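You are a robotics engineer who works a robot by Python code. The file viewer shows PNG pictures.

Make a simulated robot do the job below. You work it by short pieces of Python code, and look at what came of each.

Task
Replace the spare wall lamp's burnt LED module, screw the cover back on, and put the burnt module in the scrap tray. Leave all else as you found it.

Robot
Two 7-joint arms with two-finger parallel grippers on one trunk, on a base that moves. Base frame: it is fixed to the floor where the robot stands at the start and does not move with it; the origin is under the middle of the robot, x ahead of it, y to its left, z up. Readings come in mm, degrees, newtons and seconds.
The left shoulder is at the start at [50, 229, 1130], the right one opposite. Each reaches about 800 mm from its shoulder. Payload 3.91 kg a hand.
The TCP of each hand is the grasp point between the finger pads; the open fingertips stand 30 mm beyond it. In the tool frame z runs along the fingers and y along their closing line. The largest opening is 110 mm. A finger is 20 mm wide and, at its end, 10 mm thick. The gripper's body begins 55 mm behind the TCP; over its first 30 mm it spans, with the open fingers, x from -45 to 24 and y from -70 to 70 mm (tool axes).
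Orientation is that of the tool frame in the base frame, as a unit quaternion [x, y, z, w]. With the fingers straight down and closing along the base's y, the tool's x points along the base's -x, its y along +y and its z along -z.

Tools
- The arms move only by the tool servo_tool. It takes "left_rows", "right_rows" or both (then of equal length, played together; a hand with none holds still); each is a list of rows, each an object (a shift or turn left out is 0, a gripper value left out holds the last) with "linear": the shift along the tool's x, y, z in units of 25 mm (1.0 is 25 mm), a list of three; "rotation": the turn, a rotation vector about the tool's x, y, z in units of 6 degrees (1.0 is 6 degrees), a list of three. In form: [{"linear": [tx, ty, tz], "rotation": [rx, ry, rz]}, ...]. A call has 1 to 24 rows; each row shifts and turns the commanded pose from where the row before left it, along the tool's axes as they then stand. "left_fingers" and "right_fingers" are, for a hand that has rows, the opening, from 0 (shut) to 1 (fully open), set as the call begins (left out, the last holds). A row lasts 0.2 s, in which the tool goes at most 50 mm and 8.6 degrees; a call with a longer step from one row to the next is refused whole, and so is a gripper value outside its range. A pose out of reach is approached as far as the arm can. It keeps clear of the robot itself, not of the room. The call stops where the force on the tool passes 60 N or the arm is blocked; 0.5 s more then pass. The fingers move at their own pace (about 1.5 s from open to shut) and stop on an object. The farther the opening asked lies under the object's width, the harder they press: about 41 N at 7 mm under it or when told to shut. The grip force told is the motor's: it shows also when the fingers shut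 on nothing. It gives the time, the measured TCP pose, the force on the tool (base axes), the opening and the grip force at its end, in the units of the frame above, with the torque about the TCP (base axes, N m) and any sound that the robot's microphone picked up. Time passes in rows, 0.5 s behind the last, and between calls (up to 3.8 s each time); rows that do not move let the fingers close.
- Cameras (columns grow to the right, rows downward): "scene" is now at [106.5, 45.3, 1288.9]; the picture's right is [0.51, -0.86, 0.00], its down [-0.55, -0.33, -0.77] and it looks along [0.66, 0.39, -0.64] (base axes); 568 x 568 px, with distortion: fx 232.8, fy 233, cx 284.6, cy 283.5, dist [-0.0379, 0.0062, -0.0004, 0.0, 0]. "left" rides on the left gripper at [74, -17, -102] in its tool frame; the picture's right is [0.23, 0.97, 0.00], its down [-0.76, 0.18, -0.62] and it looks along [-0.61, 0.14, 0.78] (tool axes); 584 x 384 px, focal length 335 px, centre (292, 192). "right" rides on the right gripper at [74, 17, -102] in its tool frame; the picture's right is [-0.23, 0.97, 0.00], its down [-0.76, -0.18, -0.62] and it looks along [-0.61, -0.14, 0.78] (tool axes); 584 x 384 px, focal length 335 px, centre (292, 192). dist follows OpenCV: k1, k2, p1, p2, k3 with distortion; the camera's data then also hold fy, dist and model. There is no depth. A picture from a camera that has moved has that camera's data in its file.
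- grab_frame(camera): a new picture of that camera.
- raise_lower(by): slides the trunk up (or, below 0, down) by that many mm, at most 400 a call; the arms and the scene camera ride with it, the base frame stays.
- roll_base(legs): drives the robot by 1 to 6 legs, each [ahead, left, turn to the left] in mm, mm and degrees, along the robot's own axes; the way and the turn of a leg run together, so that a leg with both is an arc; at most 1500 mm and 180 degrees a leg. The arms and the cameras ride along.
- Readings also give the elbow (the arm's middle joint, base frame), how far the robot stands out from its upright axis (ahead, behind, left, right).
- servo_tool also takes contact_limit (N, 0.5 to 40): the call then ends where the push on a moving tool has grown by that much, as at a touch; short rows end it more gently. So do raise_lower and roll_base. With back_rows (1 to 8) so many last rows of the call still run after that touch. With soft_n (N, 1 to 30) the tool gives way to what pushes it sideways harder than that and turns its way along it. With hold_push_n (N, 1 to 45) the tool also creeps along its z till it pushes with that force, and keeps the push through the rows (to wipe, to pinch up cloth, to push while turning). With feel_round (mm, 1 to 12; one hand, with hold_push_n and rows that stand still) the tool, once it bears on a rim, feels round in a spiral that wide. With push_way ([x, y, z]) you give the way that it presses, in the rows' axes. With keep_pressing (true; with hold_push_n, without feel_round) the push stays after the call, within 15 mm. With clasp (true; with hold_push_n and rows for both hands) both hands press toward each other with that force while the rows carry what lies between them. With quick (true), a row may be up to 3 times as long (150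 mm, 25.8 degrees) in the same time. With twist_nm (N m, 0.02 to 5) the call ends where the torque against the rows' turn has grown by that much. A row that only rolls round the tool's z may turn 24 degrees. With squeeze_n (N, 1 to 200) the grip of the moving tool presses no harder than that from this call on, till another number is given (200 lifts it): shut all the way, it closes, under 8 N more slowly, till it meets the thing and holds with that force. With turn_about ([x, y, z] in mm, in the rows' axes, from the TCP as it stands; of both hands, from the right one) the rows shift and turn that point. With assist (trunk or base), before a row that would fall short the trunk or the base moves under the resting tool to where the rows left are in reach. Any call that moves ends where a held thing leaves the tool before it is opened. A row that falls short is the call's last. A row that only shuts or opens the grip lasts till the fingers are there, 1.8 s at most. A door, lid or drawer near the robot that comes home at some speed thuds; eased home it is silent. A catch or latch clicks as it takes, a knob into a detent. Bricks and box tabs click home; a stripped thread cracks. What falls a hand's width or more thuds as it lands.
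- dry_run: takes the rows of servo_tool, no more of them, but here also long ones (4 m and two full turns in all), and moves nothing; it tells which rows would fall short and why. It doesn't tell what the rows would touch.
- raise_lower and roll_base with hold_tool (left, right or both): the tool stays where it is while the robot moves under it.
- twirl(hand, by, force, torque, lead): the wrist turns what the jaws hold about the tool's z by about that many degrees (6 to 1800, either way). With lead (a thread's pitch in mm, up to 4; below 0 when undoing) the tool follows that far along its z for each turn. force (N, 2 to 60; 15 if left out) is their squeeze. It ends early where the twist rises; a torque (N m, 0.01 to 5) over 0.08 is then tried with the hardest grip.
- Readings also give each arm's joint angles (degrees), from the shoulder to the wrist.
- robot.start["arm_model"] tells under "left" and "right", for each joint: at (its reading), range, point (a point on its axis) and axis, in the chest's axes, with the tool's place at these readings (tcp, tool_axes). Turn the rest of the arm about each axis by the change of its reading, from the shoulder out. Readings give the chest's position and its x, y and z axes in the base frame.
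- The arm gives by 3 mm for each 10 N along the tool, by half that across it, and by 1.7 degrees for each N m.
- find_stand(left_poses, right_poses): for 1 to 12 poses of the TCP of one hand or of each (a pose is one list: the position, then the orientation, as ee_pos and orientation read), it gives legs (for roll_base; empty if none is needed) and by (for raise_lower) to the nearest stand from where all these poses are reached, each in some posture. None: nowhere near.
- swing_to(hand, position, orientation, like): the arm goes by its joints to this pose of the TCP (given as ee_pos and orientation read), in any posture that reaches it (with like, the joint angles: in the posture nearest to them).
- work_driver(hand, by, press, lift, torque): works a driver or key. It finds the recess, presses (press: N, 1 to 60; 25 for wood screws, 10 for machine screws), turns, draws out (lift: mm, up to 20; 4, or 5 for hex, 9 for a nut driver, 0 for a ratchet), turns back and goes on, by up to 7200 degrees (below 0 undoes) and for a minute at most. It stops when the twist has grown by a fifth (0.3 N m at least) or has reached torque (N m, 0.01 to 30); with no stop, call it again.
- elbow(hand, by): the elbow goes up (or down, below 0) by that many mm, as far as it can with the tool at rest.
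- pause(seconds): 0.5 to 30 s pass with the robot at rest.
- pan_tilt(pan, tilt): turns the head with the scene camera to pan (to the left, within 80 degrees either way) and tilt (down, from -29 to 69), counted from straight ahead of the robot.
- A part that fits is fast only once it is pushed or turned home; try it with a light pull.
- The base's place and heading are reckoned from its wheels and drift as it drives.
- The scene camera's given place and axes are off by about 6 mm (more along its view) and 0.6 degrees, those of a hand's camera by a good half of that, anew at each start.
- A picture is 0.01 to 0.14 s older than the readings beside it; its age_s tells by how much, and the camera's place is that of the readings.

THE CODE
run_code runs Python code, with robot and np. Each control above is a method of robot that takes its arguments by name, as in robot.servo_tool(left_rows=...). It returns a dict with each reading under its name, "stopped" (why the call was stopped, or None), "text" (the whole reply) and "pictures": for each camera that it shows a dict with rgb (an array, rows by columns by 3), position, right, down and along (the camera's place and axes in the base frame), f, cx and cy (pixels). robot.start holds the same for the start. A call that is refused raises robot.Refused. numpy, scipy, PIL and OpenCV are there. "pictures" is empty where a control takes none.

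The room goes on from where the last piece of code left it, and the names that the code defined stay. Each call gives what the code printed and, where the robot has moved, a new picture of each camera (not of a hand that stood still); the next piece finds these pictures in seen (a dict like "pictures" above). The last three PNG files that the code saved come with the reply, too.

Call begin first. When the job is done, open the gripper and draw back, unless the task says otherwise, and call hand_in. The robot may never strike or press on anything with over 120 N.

Request:
begin()

```text
The code runs in /workdir/runs/start0.
time: 0.0
left_ee_pos: [348.7, 448.9, 1028.6]
left_orientation: [0.0, 1.0, 0.0, 0.0]
left_force: [0.1, 1.4, 0.1]
left_torque: [0.02, 0.02, 0.0]
left_width: 110.1
left_gripper_force: 0.0
left_joint angles: [1.4, 93.4, 12.5, 110.4, 98.2, -101.8, 21.6]
left_elbow: [70.4, 539.4, 1153.6]
right_ee_pos: [416.3, 25.6, 1026.8]
right_orientation: [0.001, 1.0, 0.0, 0.0]
right_force: [0.6, 0.1, 0.5]
right_torque: [0.01, 0.0, -0.01]
right_width: 110.1
right_gripper_force: 0.1
right_joint angles: [88.3, 8.4, -72.2, 91.5, -91.2, 107.5, -97.3]
right_elbow: [357.3, -255.5, 1128.1]
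trunk travel left (down, up): [-350.0, 153.0]
robot x, y, heading: [2.7, -1.4, 0.0]
stands out: [461.0, 295.0, 598.0, 315.0]
chest position: [-0.8, -0.1, 1130.4]
chest axes: [[1.0, 0.0, 0.0], [0.0, 1.0, 0.0], [0.0, 0.0, 1.0]]
head pan, tilt: [30.4, 40.0]
at 0 s; pictures: scene, right, left
```

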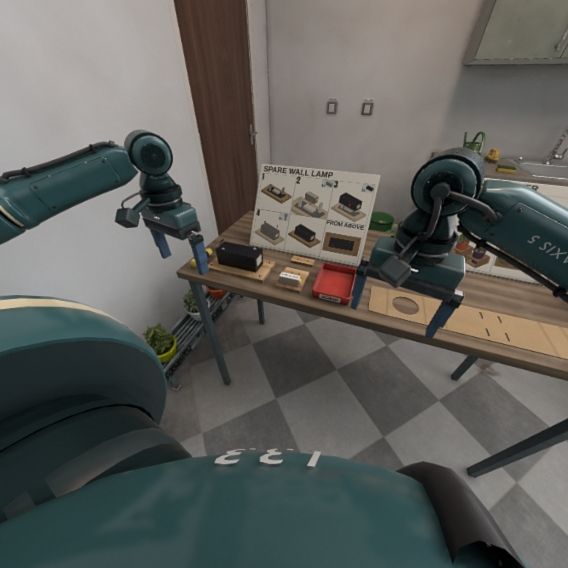

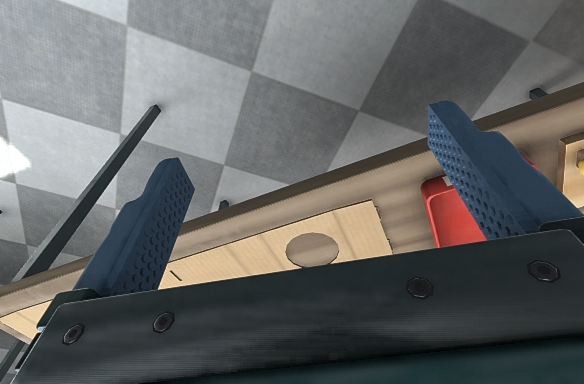

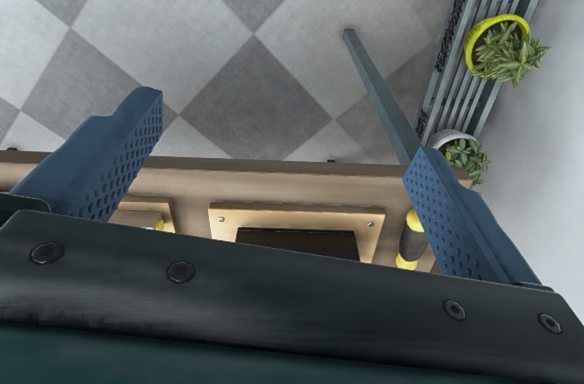

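```python
from PIL import Image
import cv2
s=robot.start
print(s.keys())
for k,v in s['pictures'].items():
    print(k,{kk:(vv if kk!='rgb' else vv.shape) for kk,vv in v.items()})
print(s['arm_model'])
im=s['pictures']['scene']['rgb']
Image.fromarray(im[150:330,170:400]).resize((1150,900),Image.LANCZOS).save('a.png')
```

```text
dict_keys(['stopped', 'text', 'time', 'left_ee_pos', 'left_orientation', 'left_force', 'left_torque', 'left_width', 'left_gripper_force', 'left_joint angles', 'left_elbow', 'right_ee_pos', 'right_orientation', 'right_force', 'right_torque', 'right_width', 'right_gripper_force', 'right_joint angles', 'right_elbow', 'trunk travel left (down, up)', 'robot x, y, heading', 'stands out', 'chest position', 'chest axes', 'head pan, tilt', 'pictures', 'arm_model'])
scene {'position': array([ 106.5,   45.3, 1288.9]), 'right': array([ 0.5066, -0.8622,  0.    ]), 'down': array([-0.5542, -0.3256, -0.7661]), 'along': array([ 0.6605,  0.3881, -0.6428]), 'f': 232.8, 'cx': 284.6, 'cy': 283.5, 'fy': 233.0, 'dist': array([-0.0379,  0.0062, -0.0004,  0.    ,  0.    ]), 'model': 'radial', 'age_s': 0.116, 'rgb': (568, 568, 3)}
right {'position': array([ 340.7,   42.5, 1128.3]), 'right': array([ 0.2255,  0.9742, -0.001 ]), 'down': array([ 0.762 , -0.1758,  0.6233]), 'along': array([ 0.607 , -0.1413, -0.7821]), 'f': 335.4, 'cx': 292.0, 'cy': 192.0, 'age_s': 0.115, 'rgb': (384, 584, 3)}
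left {'position': array([ 274.9,  431.7, 1128.4]), 'right': array([-0.2265,  0.974 , -0.0013]), 'down': array([0.7613, 0.1778, 0.6236]), 'along': array([ 0.6077,  0.1402, -0.7817]), 'f': 335.4, 'cx': 292.0, 'cy': 192.0, 'age_s': 0.116, 'rgb': (384, 584, 3)}
{'left': {'at': [1.44, 93.43, 12.46, 110.44, 98.22, -101.76, 21.59], 'range': [[-66.0, 170.0], [-23.0, 147.0], [-147.0, 147.0], [2.0, 144.0], [-164.0, 164.0], [-115.0, 115.0], [-172.0, 172.0]], 'point': [[50.0, 164.6, 0.0], [50.0, 229.0, 0.0], [49.9, 321.8, 5.6], [68.9, 538.2, 23.3], [163.1, 522.2, 45.7], [348.7, 448.6, 87.3], [348.7, 448.6, 32.3]], 'axis': [[0.0, -1.0, 0.0], [0.9997, 0.0, 0.0251], [0.0015, -0.9982, -0.0598], [0.2402, 0.0584, -0.9689], [-0.9101, 0.3607, -0.2039], [-0.3685, -0.9296, 0.0001], [-0.0001, 0.0001, 1.0]], 'slides': [False, False, False, False, False, False, False], 'tcp': [348.7, 448.6, -102.7], 'tool_axes': [[-1.0, 0.0005, -0.0001], [0.0005, 1.0, -0.0001], [0.0001, -0.0001, -1.0]]}, 'right': {'at': [88.35, 8.4, -72.24, 91.55, -91.22, 107.55, -97.3], 'range': [[-66.0, 170.0], [-23.0, 147.0], [-147.0, 147.0], [2.0, 144.0], [-164.0, 164.0], [-115.0, 115.0], [-172.0, 172.0]], 'point': [[50.0, -164.6, 0.0], [50.0, -229.0, 0.0], [142.0, -242.6, -2.7], [359.5, -255.5, -2.8], [391.0, -167.1, 25.7], [415.7, 25.8, 87.2], [415.7, 25.8, 32.2]], 'axis': [[0.0, -1.0, 0.0], [-0.0288, 0.0, -0.9996], [0.9889, -0.1461, -0.0285], [-0.0171, -0.3018, 0.9532], [0.1212, 0.9457, 0.3016], [-0.9919, 0.1271, 0.0], [0.0, 0.0001, -1.0]], 'slides': [False, False, False, False, False, False, False], 'tcp': [415.7, 25.9, -102.8], 'tool_axes': [[-1.0, 0.0, 0.0], [0.0, 1.0, 0.0001], [0.0, 0.0001, -1.0]]}}
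at 0 s; pictures: a.png
```

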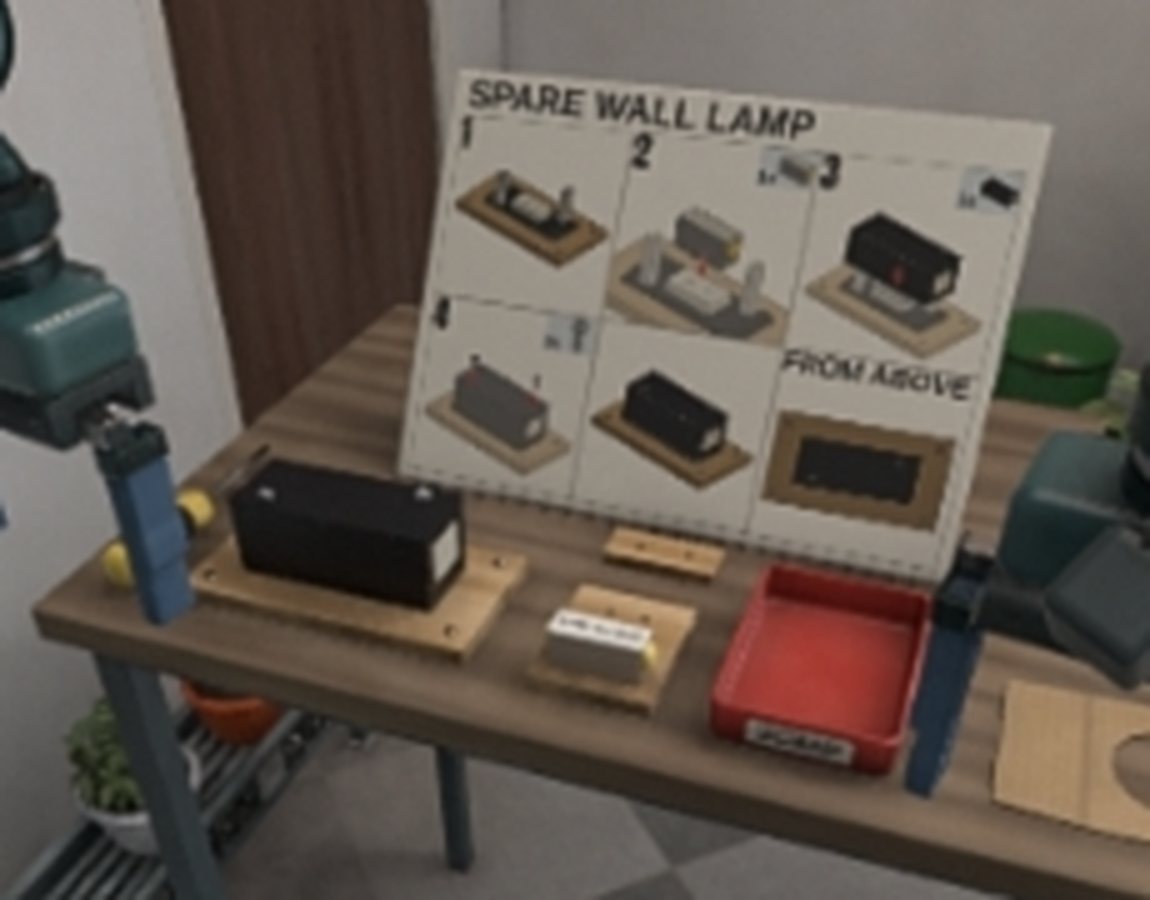

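```python
from scipy.spatial.transform import Rotation as Rot
np.set_printoptions(precision=2,suppress=True,linewidth=160)
def ray(p,u,v):
    if 'dist' in p and p.get('dist') is not None:
        K=np.array([[p['f'],0,p['cx']],[0,p.get('fy',p['f']),p['cy']],[0,0,1]])
        x,y=cv2.undistortPoints(np.array([[[u,v]]],float),K,np.array(p['dist'],float))[0,0]
    else:
        x,y=(u-p['cx'])/p['f'],(v-p['cy'])/p['f']
    d=np.array(p['right'])*x+np.array(p['down'])*y+np.array(p['along'])
    return np.array(p['position'],float),d/np.linalg.norm(d)
def onz(p,u,v,z):
    o,d=ray(p,u,v); return o+d*(z-o[2])/d[2]
def tri(obs):
    A=np.zeros((3,3));b=np.zeros(3);R=[]
    for p,u,v in obs:
        o,d=ray(p,u,v);M=np.eye(3)-np.outer(d,d);A+=M;b+=M@o;R.append((o,M))
    X=np.linalg.solve(A,b)
    return X,[round(float(np.linalg.norm(M@(X-o))),1) for o,M in R]
def proj(p,X):
    d=np.array(X,float)-p['position'];c=np.array([d@p['right'],d@p['down'],d@p['along']])
    x,y=c[0]/c[2],c[1]/c[2]
    if 'dist' in p:
        k1,k2,p1,p2,k3=p['dist'];r=x*x+y*y;g=1+k1*r+k2*r*r+k3*r**3
        x,y=x*g+2*p1*x*y+p2*(r+2*x*x),y*g+p1*(r+2*y*y)+2*p2*x*y
    return np.array([p['cx']+p['f']*x,p['cy']+p.get('fy',p['f'])*y])
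def crop(p,x0,y0,x1,y1,k,name='a.png',grid=True,gamma=1.0):
    im=p['rgb'] if isinstance(p,dict) else p
    x0=int(max(0,x0));y0=int(max(0,y0));x1=int(min(im.shape[1],x1));y1=int(min(im.shape[0],y1))
    c=im[y0:y1,x0:x1]
    if gamma!=1: c=(255*(c/255.)**gamma).astype(np.uint8)
    c=cv2.resize(np.ascontiguousarray(c),None,fx=k,fy=k,interpolation=cv2.INTER_CUBIC)
    if grid:
        st=10 if k>=5 else (20 if k>=3 else 50)
        for x in range((x0//st+1)*st,x1,st):
            X=int((x-x0+.5)*k);cv2.line(c,(X,0),(X,8),(0,255,255),1);cv2.putText(c,str(x),(X-12,20),0,.38,(0,255,255),1)
        for y in range((y0//st+1)*st,y1,st):
            Y=int((y-y0+.5)*k);cv2.line(c,(0,Y),(8,Y),(0,255,255),1);cv2.putText(c,str(y),(10,Y+4),0,.38,(0,255,255),1)
    Image.fromarray(c).save(name)
S=s['pictures']['scene'];L=s['pictures']['left'];R=s['pictures']['right']
# board corner screws
print(tri([(S,170+210/5,150+575/5),(L,371,224)]))
print(tri([(S,170+450/5,150+630/5),(L,221,219)]))
print(tri([(S,170+35/5,150+610/5),(L,470,170)]))
print(tri([(S,406,305),(R,312,249)]))
```

```text
(array([546.77, 598.43, 817.53]), [1.6, 1.6])
(array([571.45, 410.35, 827.43]), [1.0, 1.0])
(array([448.52, 672.73, 818.7 ]), [8.9, 8.9])
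(array([749.86, -22.43, 761.78]), [3.8, 3.8])
at 0 s; pictures: none, as the robot has not moved
```

```python
def sc(x,y,z=805): return onz(S,170+x/5,150+y/5,z)
for n,(x,y) in dict(corner=(35,610),edgeR=(1150,835),back=(410,310),signL=(400,475),signR=(945,585),boardFL=(190,580),boardFR=(465,660),boardBR=(525,565),mod=(600,690),scr=(660,560),trayFL=(715,735),trayFR=(890,775),trayBR=(930,610),drv1=(120,570),drv2=(265,455),card=(1000,800)).items(): print(n,sc(x,y))
print(onz(S,567,365,805), onz(S,226,384,0), onz(S,262,323,0), onz(S,470,473,0), onz(S,455,378,0))
```

```text
corner [468.17 690.22 805.  ]
edgeR [641.39 -13.04 805.  ]
back [1010.55  770.48  805.  ]
signL [741.18 580.16 805.  ]
signR [815.8  155.99 805.  ]
boardFL [548.9  622.24 805.  ]
boardFR [574.6  402.02 805.  ]
boardBR [685.43 425.7  805.  ]
mod [593.31 311.54 805.  ]
scr [740.51 344.47 805.  ]
trayFL [592.5  231.16 805.  ]
trayFR [613.34 128.28 805.  ]
trayBR [781.58 156.36 805.  ]
drv1 [532.21 675.33 805.  ]
drv2 [710.59 696.86 805.  ]
card [625.84  67.01 805.  ]
[ 683.07 -389.06  805.  ] [489.71 659.58   0.  ] [968.89 740.11   0.  ] [ 715.14 -557.63    0.  ] [1192.24 -483.61    0.  ]
at 0 s; pictures: none, as the robot has not moved
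```

```python
r=robot.pan_tilt(pan=70,tilt=35); print(r['text'])
P1=r['pictures'].get('scene') or robot.grab_frame(camera='scene')['pictures']['scene']
Image.fromarray(P1['rgb']).resize((1136,1136),Image.LANCZOS).save('a.png')
r=robot.pan_tilt(pan=-15,tilt=40)
P2=r['pictures'].get('scene') or robot.grab_frame(camera='scene')['pictures']['scene']
Image.fromarray(P2['rgb']).resize((1136,1136),Image.LANCZOS).save('b.png')
```

```text
time: 1.5
left_ee_pos: [348.8, 448.9, 1028.6]
left_orientation: [0.0, 1.0, 0.0, 0.0]
left_force: [-1.4, 0.0, 0.3]
left_torque: [0.01, 0.01, 0.03]
left_width: 110.1
left_gripper_force: 0.1
left_joint angles: [1.4, 93.4, 12.5, 110.4, 98.2, -101.8, 21.6]
left_elbow: [70.4, 539.4, 1153.6]
right_ee_pos: [416.3, 25.6, 1026.8]
right_orientation: [0.001, 1.0, 0.0, 0.0]
right_force: [0.2, -0.6, 0.5]
right_torque: [-0.04, -0.02, 0.0]
right_width: 110.1
right_gripper_force: 0.1
right_joint angles: [88.3, 8.4, -72.2, 91.5, -91.2, 107.5, -97.3]
right_elbow: [357.3, -255.5, 1128.1]
trunk travel left (down, up): [-350.0, 153.0]
robot x, y, heading: [2.7, -1.4, 0.0]
stands out: [461.0, 295.0, 598.0, 315.0]
chest position: [-0.8, -0.1, 1130.4]
chest axes: [[1.0, 0.0, 0.0], [0.0, 1.0, 0.0], [0.0, 0.0, 1.0]]
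head pan, tilt: [69.9, 35.0]
at 3 s; pictures: scene, a.png, b.png
```

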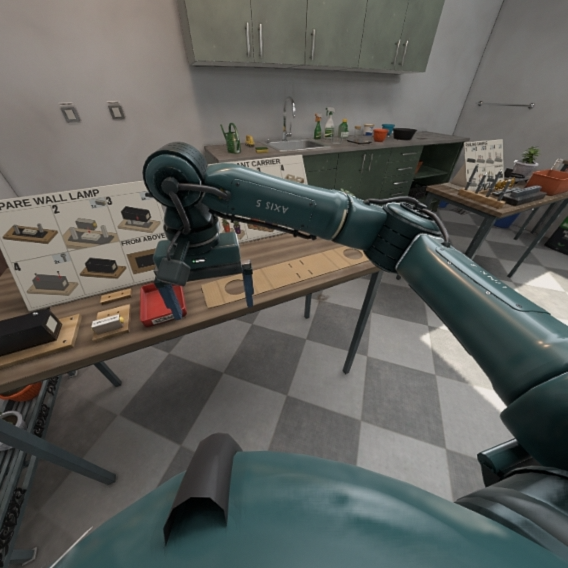

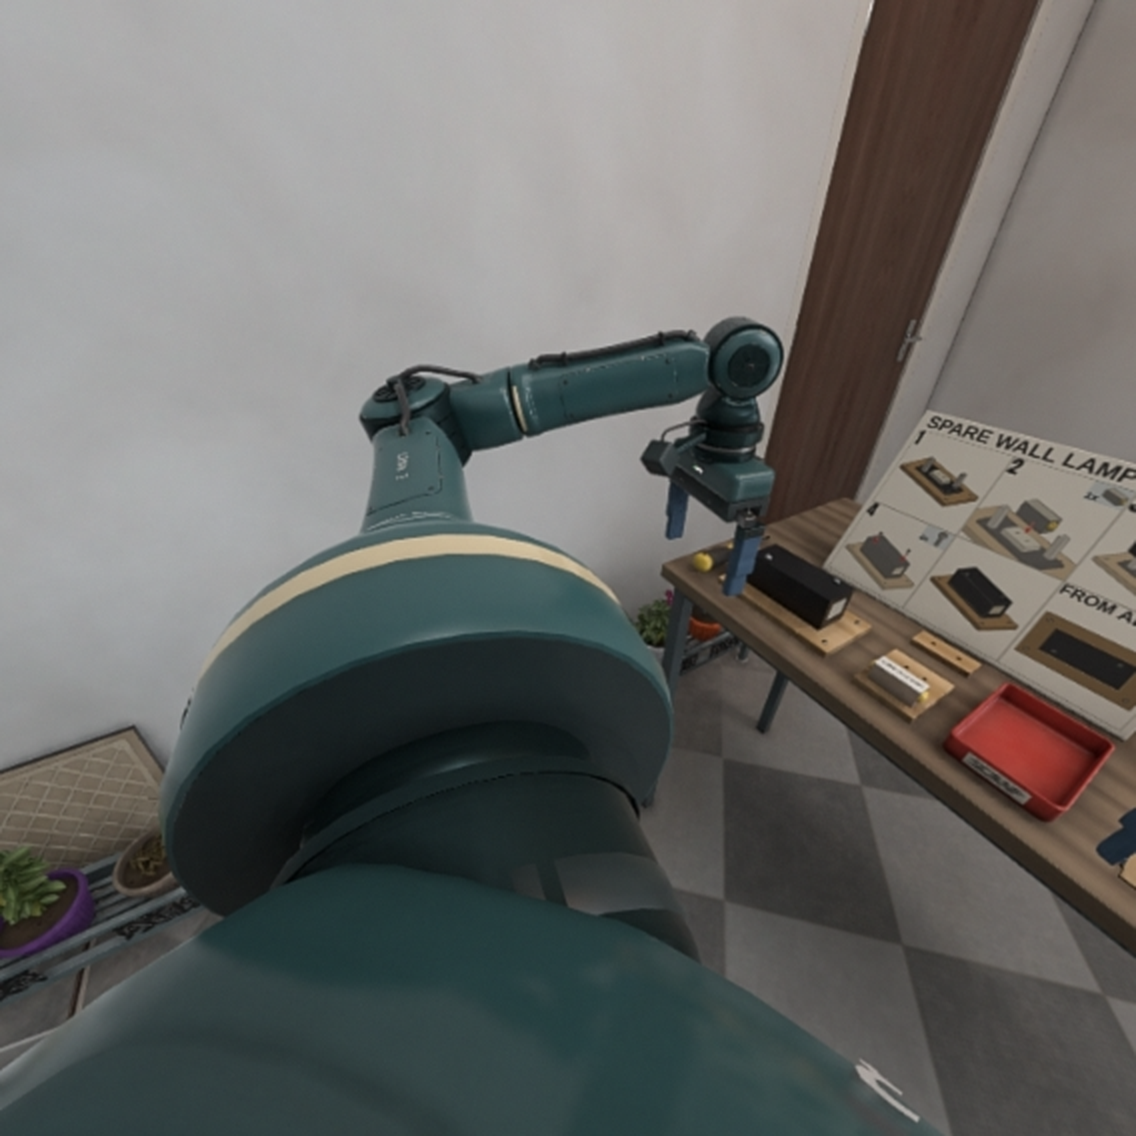

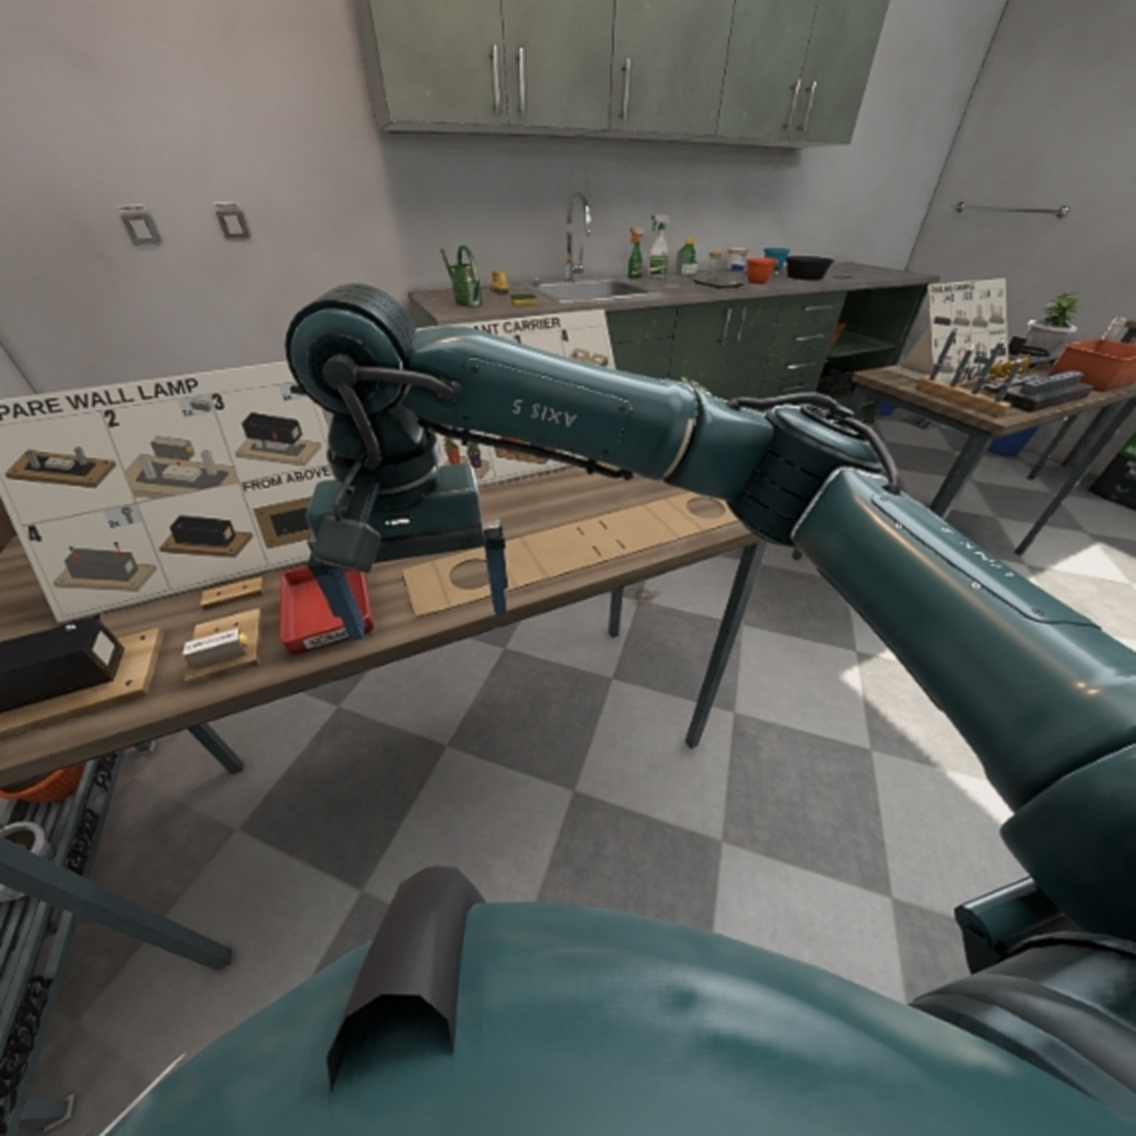

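```python
print('wall base', onz(P1,0,386,0), onz(P1,67,364,0))
print('rack foot', onz(S,178,388,0), onz(P1,325,402,0), onz(P2,30,555,0), onz(P1,372,328,0),onz(P1,40,505,0))
print('rack front rail z=200', onz(P1,0,503,200), onz(P1,95,450,200))
print('door edge', [onz(P1,x/2,y/2,0) for x,y in [(765,520)]])
print(tri([(S,253,133),(P1,455,171)]))
print('table', [onz(P2,x/2,y/2,810) for x,y in [(0,765),(370,645),(750,530)]], onz(P1,332,284,810), onz(P1,568,468,810))
print('leg', onz(P2,113,481,0),onz(S,226,384,0))
```

```text
wall base [-1323.14  1394.37     0.  ] [-982.01 1446.1     0.  ]
rack foot [330.53 877.85  -0.  ] [510.46 649.63   0.  ] [332.32 892.72   0.  ] [1122.21 1036.74    0.  ] [-829.99  651.62    0.  ]
rack front rail z=200 [-831.7   618.79  200.  ] [-551.56  698.42  200.  ]
door edge [array([1908.31, 1879.4 ,    0.  ])]
(array([1912.78, 1411.97, 1016.47]), [6.7, 6.7])
table [array([500.11, 520.77, 810.  ]), array([577.65, 130.66, 810.  ]), array([ 681.99, -505.77,  810.  ])] [460.74 677.33 810.  ] [573.11  38.48 810.  ]
leg [493.49 652.82   0.  ] [489.71 659.58   0.  ]
at 3 s; pictures: none, as the robot has not moved
```

```python
r=robot.roll_base(legs=[[0,0,12],[0,260,0],[215,0,0]]); print(r['text'])
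r=robot.pan_tilt(pan=5,tilt=45)
```

```text
time: 8.2
left_ee_pos: [405.1, 815.4, 1026.9]
left_orientation: [-0.106, 0.994, -0.001, -0.003]
left_force: [0.1, 1.2, 0.2]
left_torque: [0.04, 0.07, 0.0]
left_width: 110.1
left_gripper_force: 0.0
left_joint angles: [1.4, 93.6, 12.4, 110.4, 98.3, -101.7, 21.6]
left_elbow: [110.6, 842.1, 1153.0]
right_ee_pos: [559.9, 415.7, 1026.5]
right_orientation: [-0.107, 0.994, 0.0, -0.001]
right_force: [0.6, 0.1, 0.8]
right_torque: [0.02, 0.04, 0.0]
right_width: 110.1
right_gripper_force: 0.0
right_joint angles: [88.3, 8.4, -72.2, 91.5, -91.2, 107.6, -97.3]
right_elbow: [562.8, 126.2, 1126.0]
trunk travel left (down, up): [-350.0, 153.0]
robot x, y, heading: [156.4, 303.4, 12.3]
stands out: [463.0, 295.0, 598.0, 315.0]
chest position: [159.6, 302.3, 1131.5]
chest axes: [[0.9773, 0.2119, -0.0022], [-0.212, 0.9773, 0.0], [0.0022, 0.0005, 1.0]]
head pan, tilt: [-14.9, 40.1]
at 9 s; pictures: scene, right, left
```

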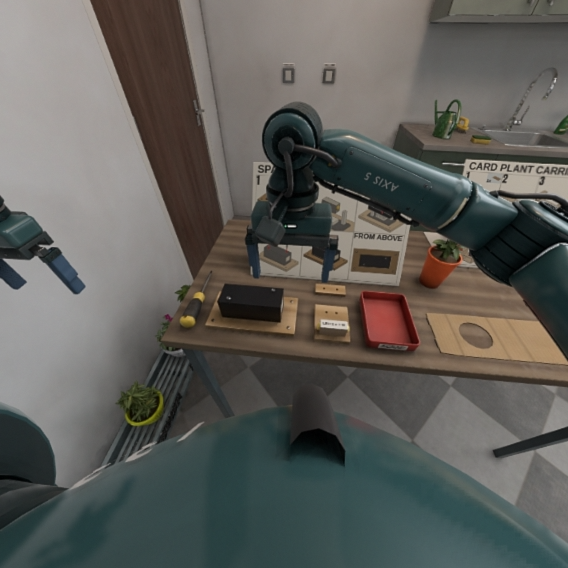

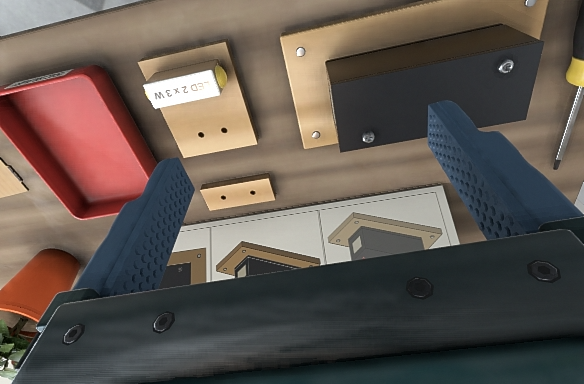

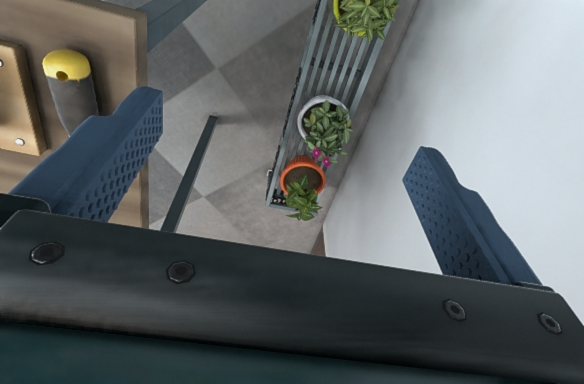

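```python
TH=np.radians(12.3)
RW=Rot.from_euler('z',TH).as_matrix()
def B(p): return RW@np.array(p,float)      # work->base
def W(p): return RW.T@np.array(p,float)
ST={}
def upd(r):
    for k,v in r.items():
        if k not in('pictures',): ST[k]=v
    return r
upd(r)
def pose(h):
    return W(ST[h+'_ee_pos']), RW.T@Rot.from_quat(ST[h+'_orientation']).as_matrix()
DOWN=np.array([[-1,0,0],[0,1,0],[0,0,-1.]])
def ori(yaw=0,pitch=0,roll=0):
    # yaw about world z; pitch>0 swings fingers forward (+u after yaw)
    return Rot.from_euler('z',yaw,degrees=True).as_matrix()@Rot.from_euler('y',-pitch,degrees=True).as_matrix()@Rot.from_euler('x',roll,degrees=True).as_matrix()@DOWN
def mkrows(p0,R0,p1,R1,step=35,astep=7,n=None):
    rv=Rot.from_matrix(R0.T@R1).as_rotvec()
    if n is None: n=max(1,int(np.ceil(max(np.linalg.norm(p1-p0)/step,np.degrees(np.linalg.norm(rv))/astep))))
    rows=[];Rc=R0.copy();d=(p1-p0)/n;dR=Rot.from_rotvec(rv/n).as_matrix()
    for i in range(n):
        rows.append({'linear':(Rc.T@d/25).tolist(),'rotation':(np.degrees(rv/n)/6).tolist()});Rc=Rc@dR
    return rows
def rep(h,r=None):
    p,Rm=pose(h)
    print(h,'p',p,'x',Rm[:,0].round(3).tolist(),'z',Rm[:,2].round(3).tolist(),'F',W(ST[h+'_force']),'T',W(ST[h+'_torque']),'w',ST[h+'_width'],'g',ST[h+'_gripper_force'],'stop',ST.get('stopped'))
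    if r is not None:
        ex=[l for l in r['text'].split('\n') if not l.startswith(('time','left_','right_','trunk travel','robot x','stands out','chest','head pan'))]
        if ex: print('   ',ex)
def servo(h,rows,f=None,**kw):
    a={h+'_rows':rows}
    if f is not None: a[h+'_fingers']=f
    return upd(robot.servo_tool(**a,**kw))
def go(h,p=None,Rm=None,f=None,step=35,astep=7,quiet=False,**kw):
    p0,R0=pose(h)
    p=p0 if p is None else np.array(p,float); Rm=R0 if Rm is None else Rm
    rows=mkrows(p0,R0,p,Rm,step,astep)
    for i in range(0,len(rows),24):
        r=servo(h,rows[i:i+24],f,**kw)
        if r['stopped']: break
    if not quiet: rep(h,r)
    return r
def mv(h,d,**kw): return go(h,pose(h)[0]+np.array(d,float),**kw)
def dry(h,p,Rm):
    p0,R0=pose(h);rows=mkrows(p0,R0,np.array(p,float),Rm,n=12)
    r=robot.dry_run(**{h+'_rows':rows});print(r['text']);return r
def grip(h,f,n=1,**kw):
    r=servo(h,[{'linear':[0,0,0]}]*n,f,**kw);rep(h,r);return r
def grab(c):
    r=robot.grab_frame(camera=c);return r['pictures'][c]
def wp(p):
    q=dict(p)
    for k in('position','right','down','along'): q[k]=W(p[k])
    return q
def cam(c): return wp(grab(c))
R1=cam('right');L1=cam('left');S1=cam('scene')
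rep('left');rep('right')
go('right',[560,170,1080],ori(0,40))
R2=cam('right');crop(R2,0,0,584,384,2,'a.png',False)
```

```text
left p [ 568.62  709.14 1026.7 ] x [-1.0, 0.002, -0.002] z [0.002, -0.0, -1.0] F [ 0.18  0.37 -0.6 ] T [-0.01 -0.03  0.  ] w 110.1 g 0.0 stop None
right p [ 634.93  287.54 1027.3 ] x [-1.0, 0.002, 0.002] z [-0.002, 0.0, -1.0] F [-0.03 -0.61  0.  ] T [-0.03 -0.01 -0.01] w 110.1 g 0.2 stop None
right p [ 558.66  170.09 1080.1 ] x [-0.766, -0.001, -0.643] z [0.643, 0.005, -0.766] F [-0.65  0.76 -1.4 ] T [ 0.01 -0.01  0.  ] w 110.1 g 0.1 stop None
    ["right joints allow a turn about the tool's z of: [250.0, -100.0]"]
at 11 s; pictures: scene, right, a.png
```

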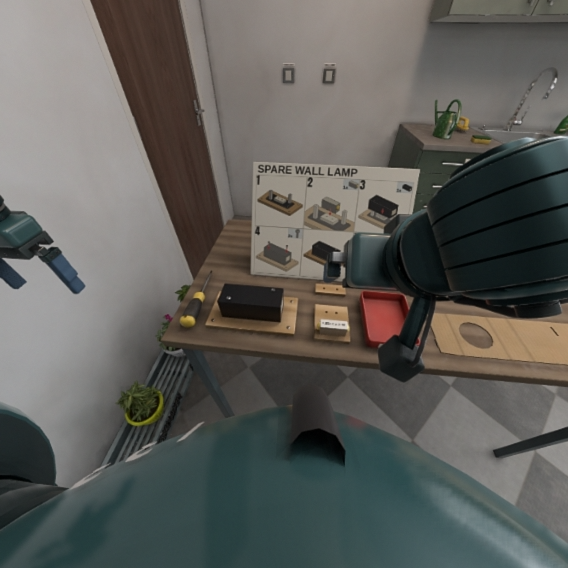

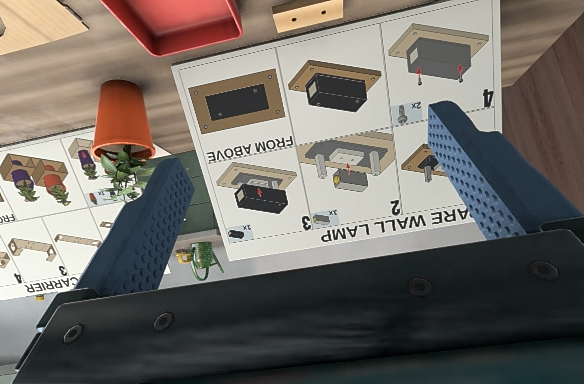

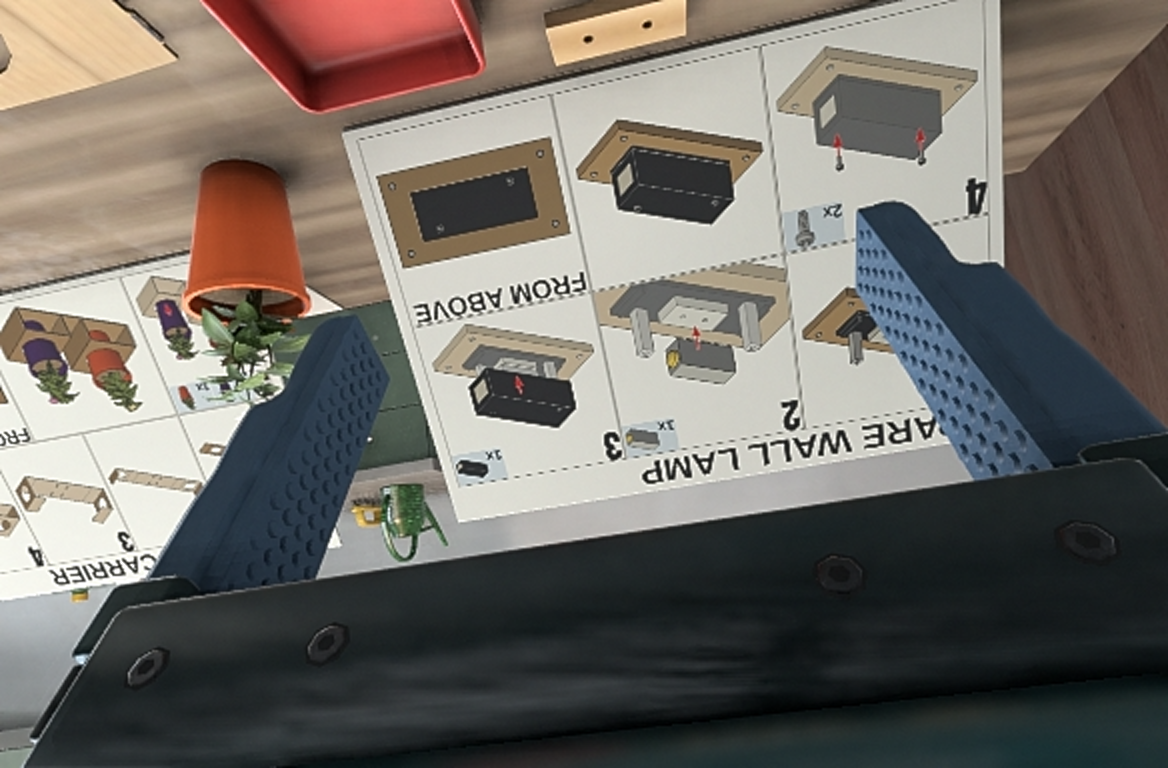

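```python
go('right',[760,260,1050],ori(0,35))
R3=cam('right');crop(R3['rgb'][::-1,::-1],0,80,584,384,2.5,'a.png',False)
go('right',[760,360,1050],ori(0,35))
R4=cam('right');crop(R4['rgb'][::-1,::-1],0,80,584,384,2.5,'b.png',False)
```

```text
right p [ 762.28  257.62 1050.  ] x [-0.818, -0.0, -0.575] z [0.575, -0.009, -0.818] F [-1.33 -0.02  0.5 ] T [0.   0.01 0.01] w 110.1 g 0.0 stop None
    ["right joints allow a turn about the tool's z of: [300.0, -70.0]"]
right p [ 759.85  361.02 1050.3 ] x [-0.819, -0.003, -0.574] z [0.574, 0.003, -0.819] F [-0.24 -0.15  0.5 ] T [-0.01 -0.02  0.01] w 110.1 g 0.0 stop None
    ["right joints allow a turn about the tool's z of: [300.0, -70.0]"]
at 14 s; pictures: scene, right, a.png, b.png
```

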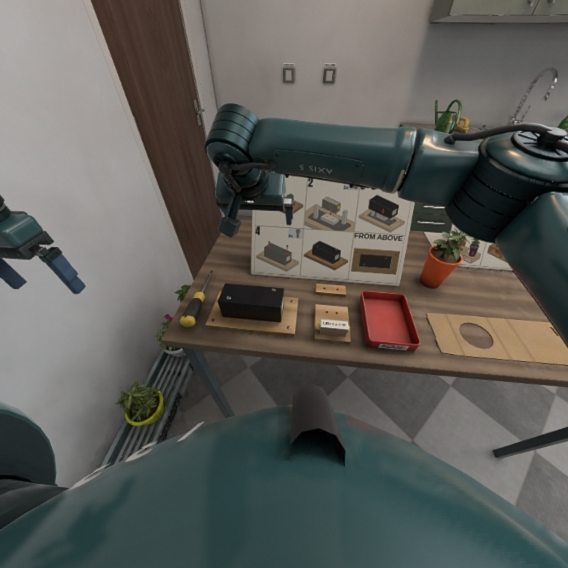

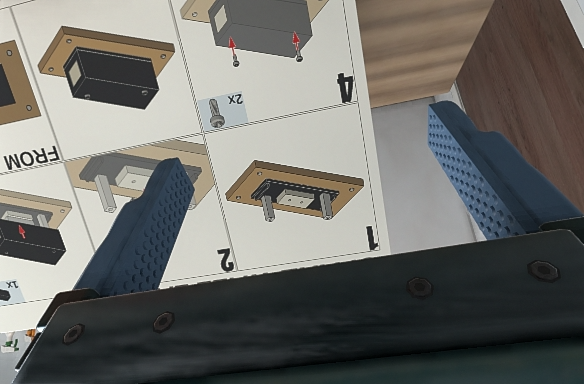

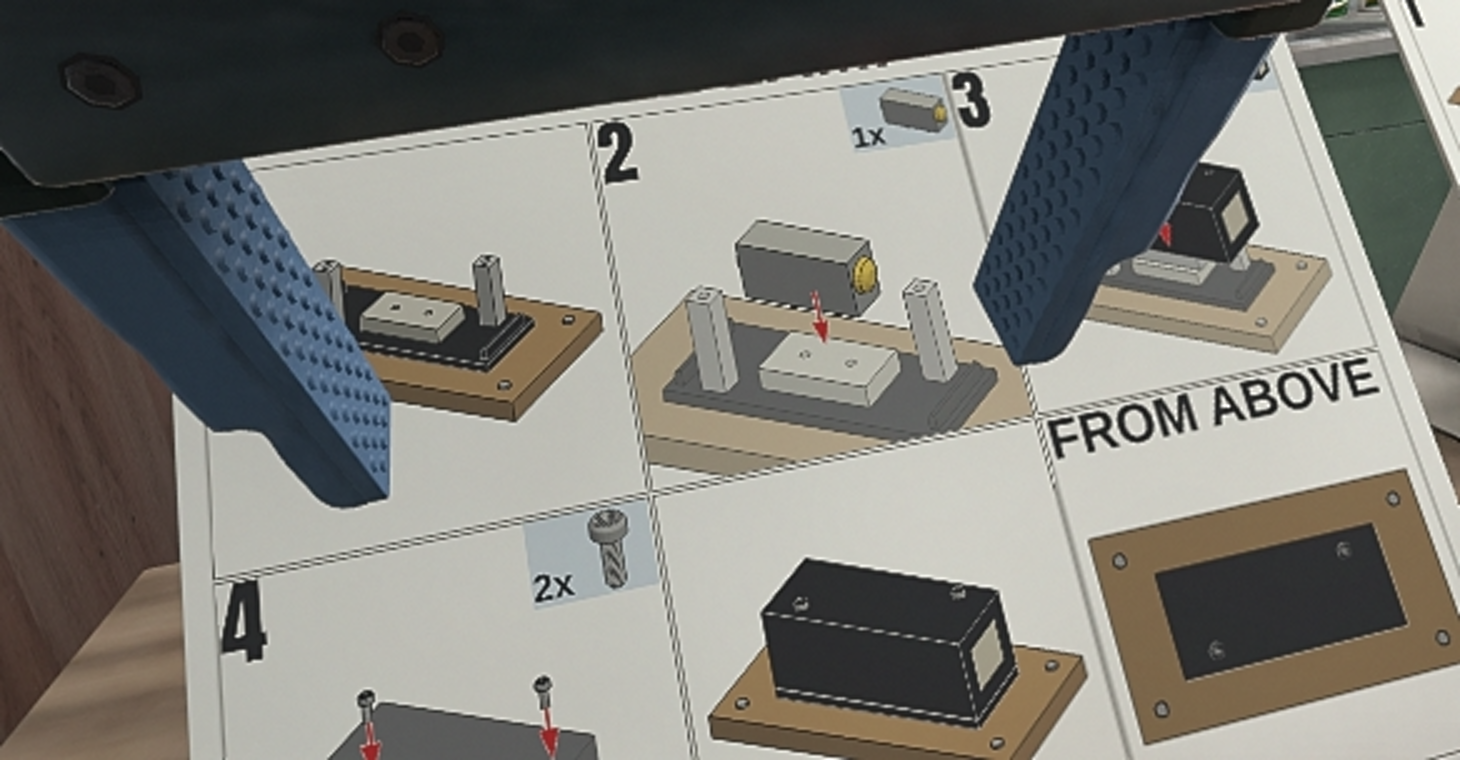

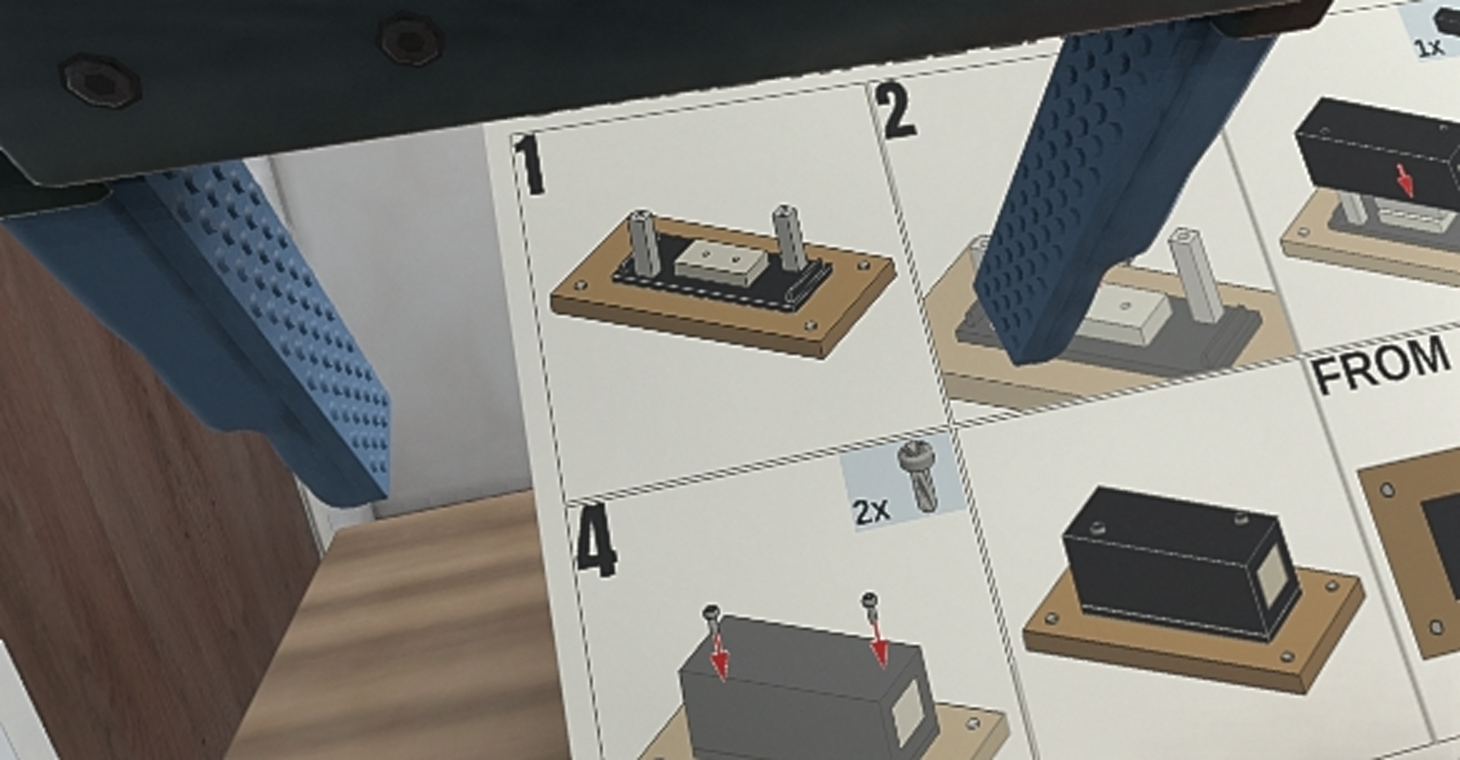

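```python
V=[]
def shot(h):
    p=cam(h);r=upd(robot.pause(seconds=0.5));p['tcp'],p['R']=pose(h);p['h']=h;V.append(p);return p
go('right',[640,360,1010],ori(0,-20))
p=shot('right');crop(p,0,0,584,384,2,'a.png')
print(p['R'].T@(p['position']-p['tcp']))
go('right',[640,200,990],ori(0,-20))
p=shot('right');crop(p,0,0,584,384,2,'b.png')
print(p['R'].T@(p['position']-p['tcp']))
go('left',[640,560,1000],ori(0,-20))
p=shot('left');crop(p,0,0,584,384,2,'c.png')
print(p['R'].T@(p['position']-p['tcp']))
```

```text
right p [ 638.17  360.63 1011.2 ] x [-0.94, 0.0, 0.34] z [-0.34, 0.005, -0.94] F [ 0.05 -0.73  1.  ] T [-0.02 -0.03  0.02] w 110.1 g 0.0 stop None
    ["right joints allow a turn about the tool's z of: [300.0, -60.0]"]
[  73.88   16.97 -101.29]
right p [642.31 200.27 987.8 ] x [-0.938, 0.003, 0.346] z [-0.346, 0.002, -0.938] F [ 0.68 -0.15  0.  ] T [-0.01  0.   -0.01] w 110.1 g 0.1 stop None
    ["right joints allow a turn about the tool's z of: [310.0, -60.0]"]
[  74.94   18.5  -101.54]
left p [ 639.07  560.01 1000.1 ] x [-0.937, -0.001, 0.35] z [-0.35, -0.0, -0.937] F [-0.71  0.05 -1.4 ] T [0.02 0.06 0.  ] w 110.1 g 0.0 stop None
    ["left joints allow a turn about the tool's z of: [210.0, -150.0]"]
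[  73.1   -17.99 -102.69]
at 20 s; pictures: scene, right, left, a.png, b.png, c.png
```

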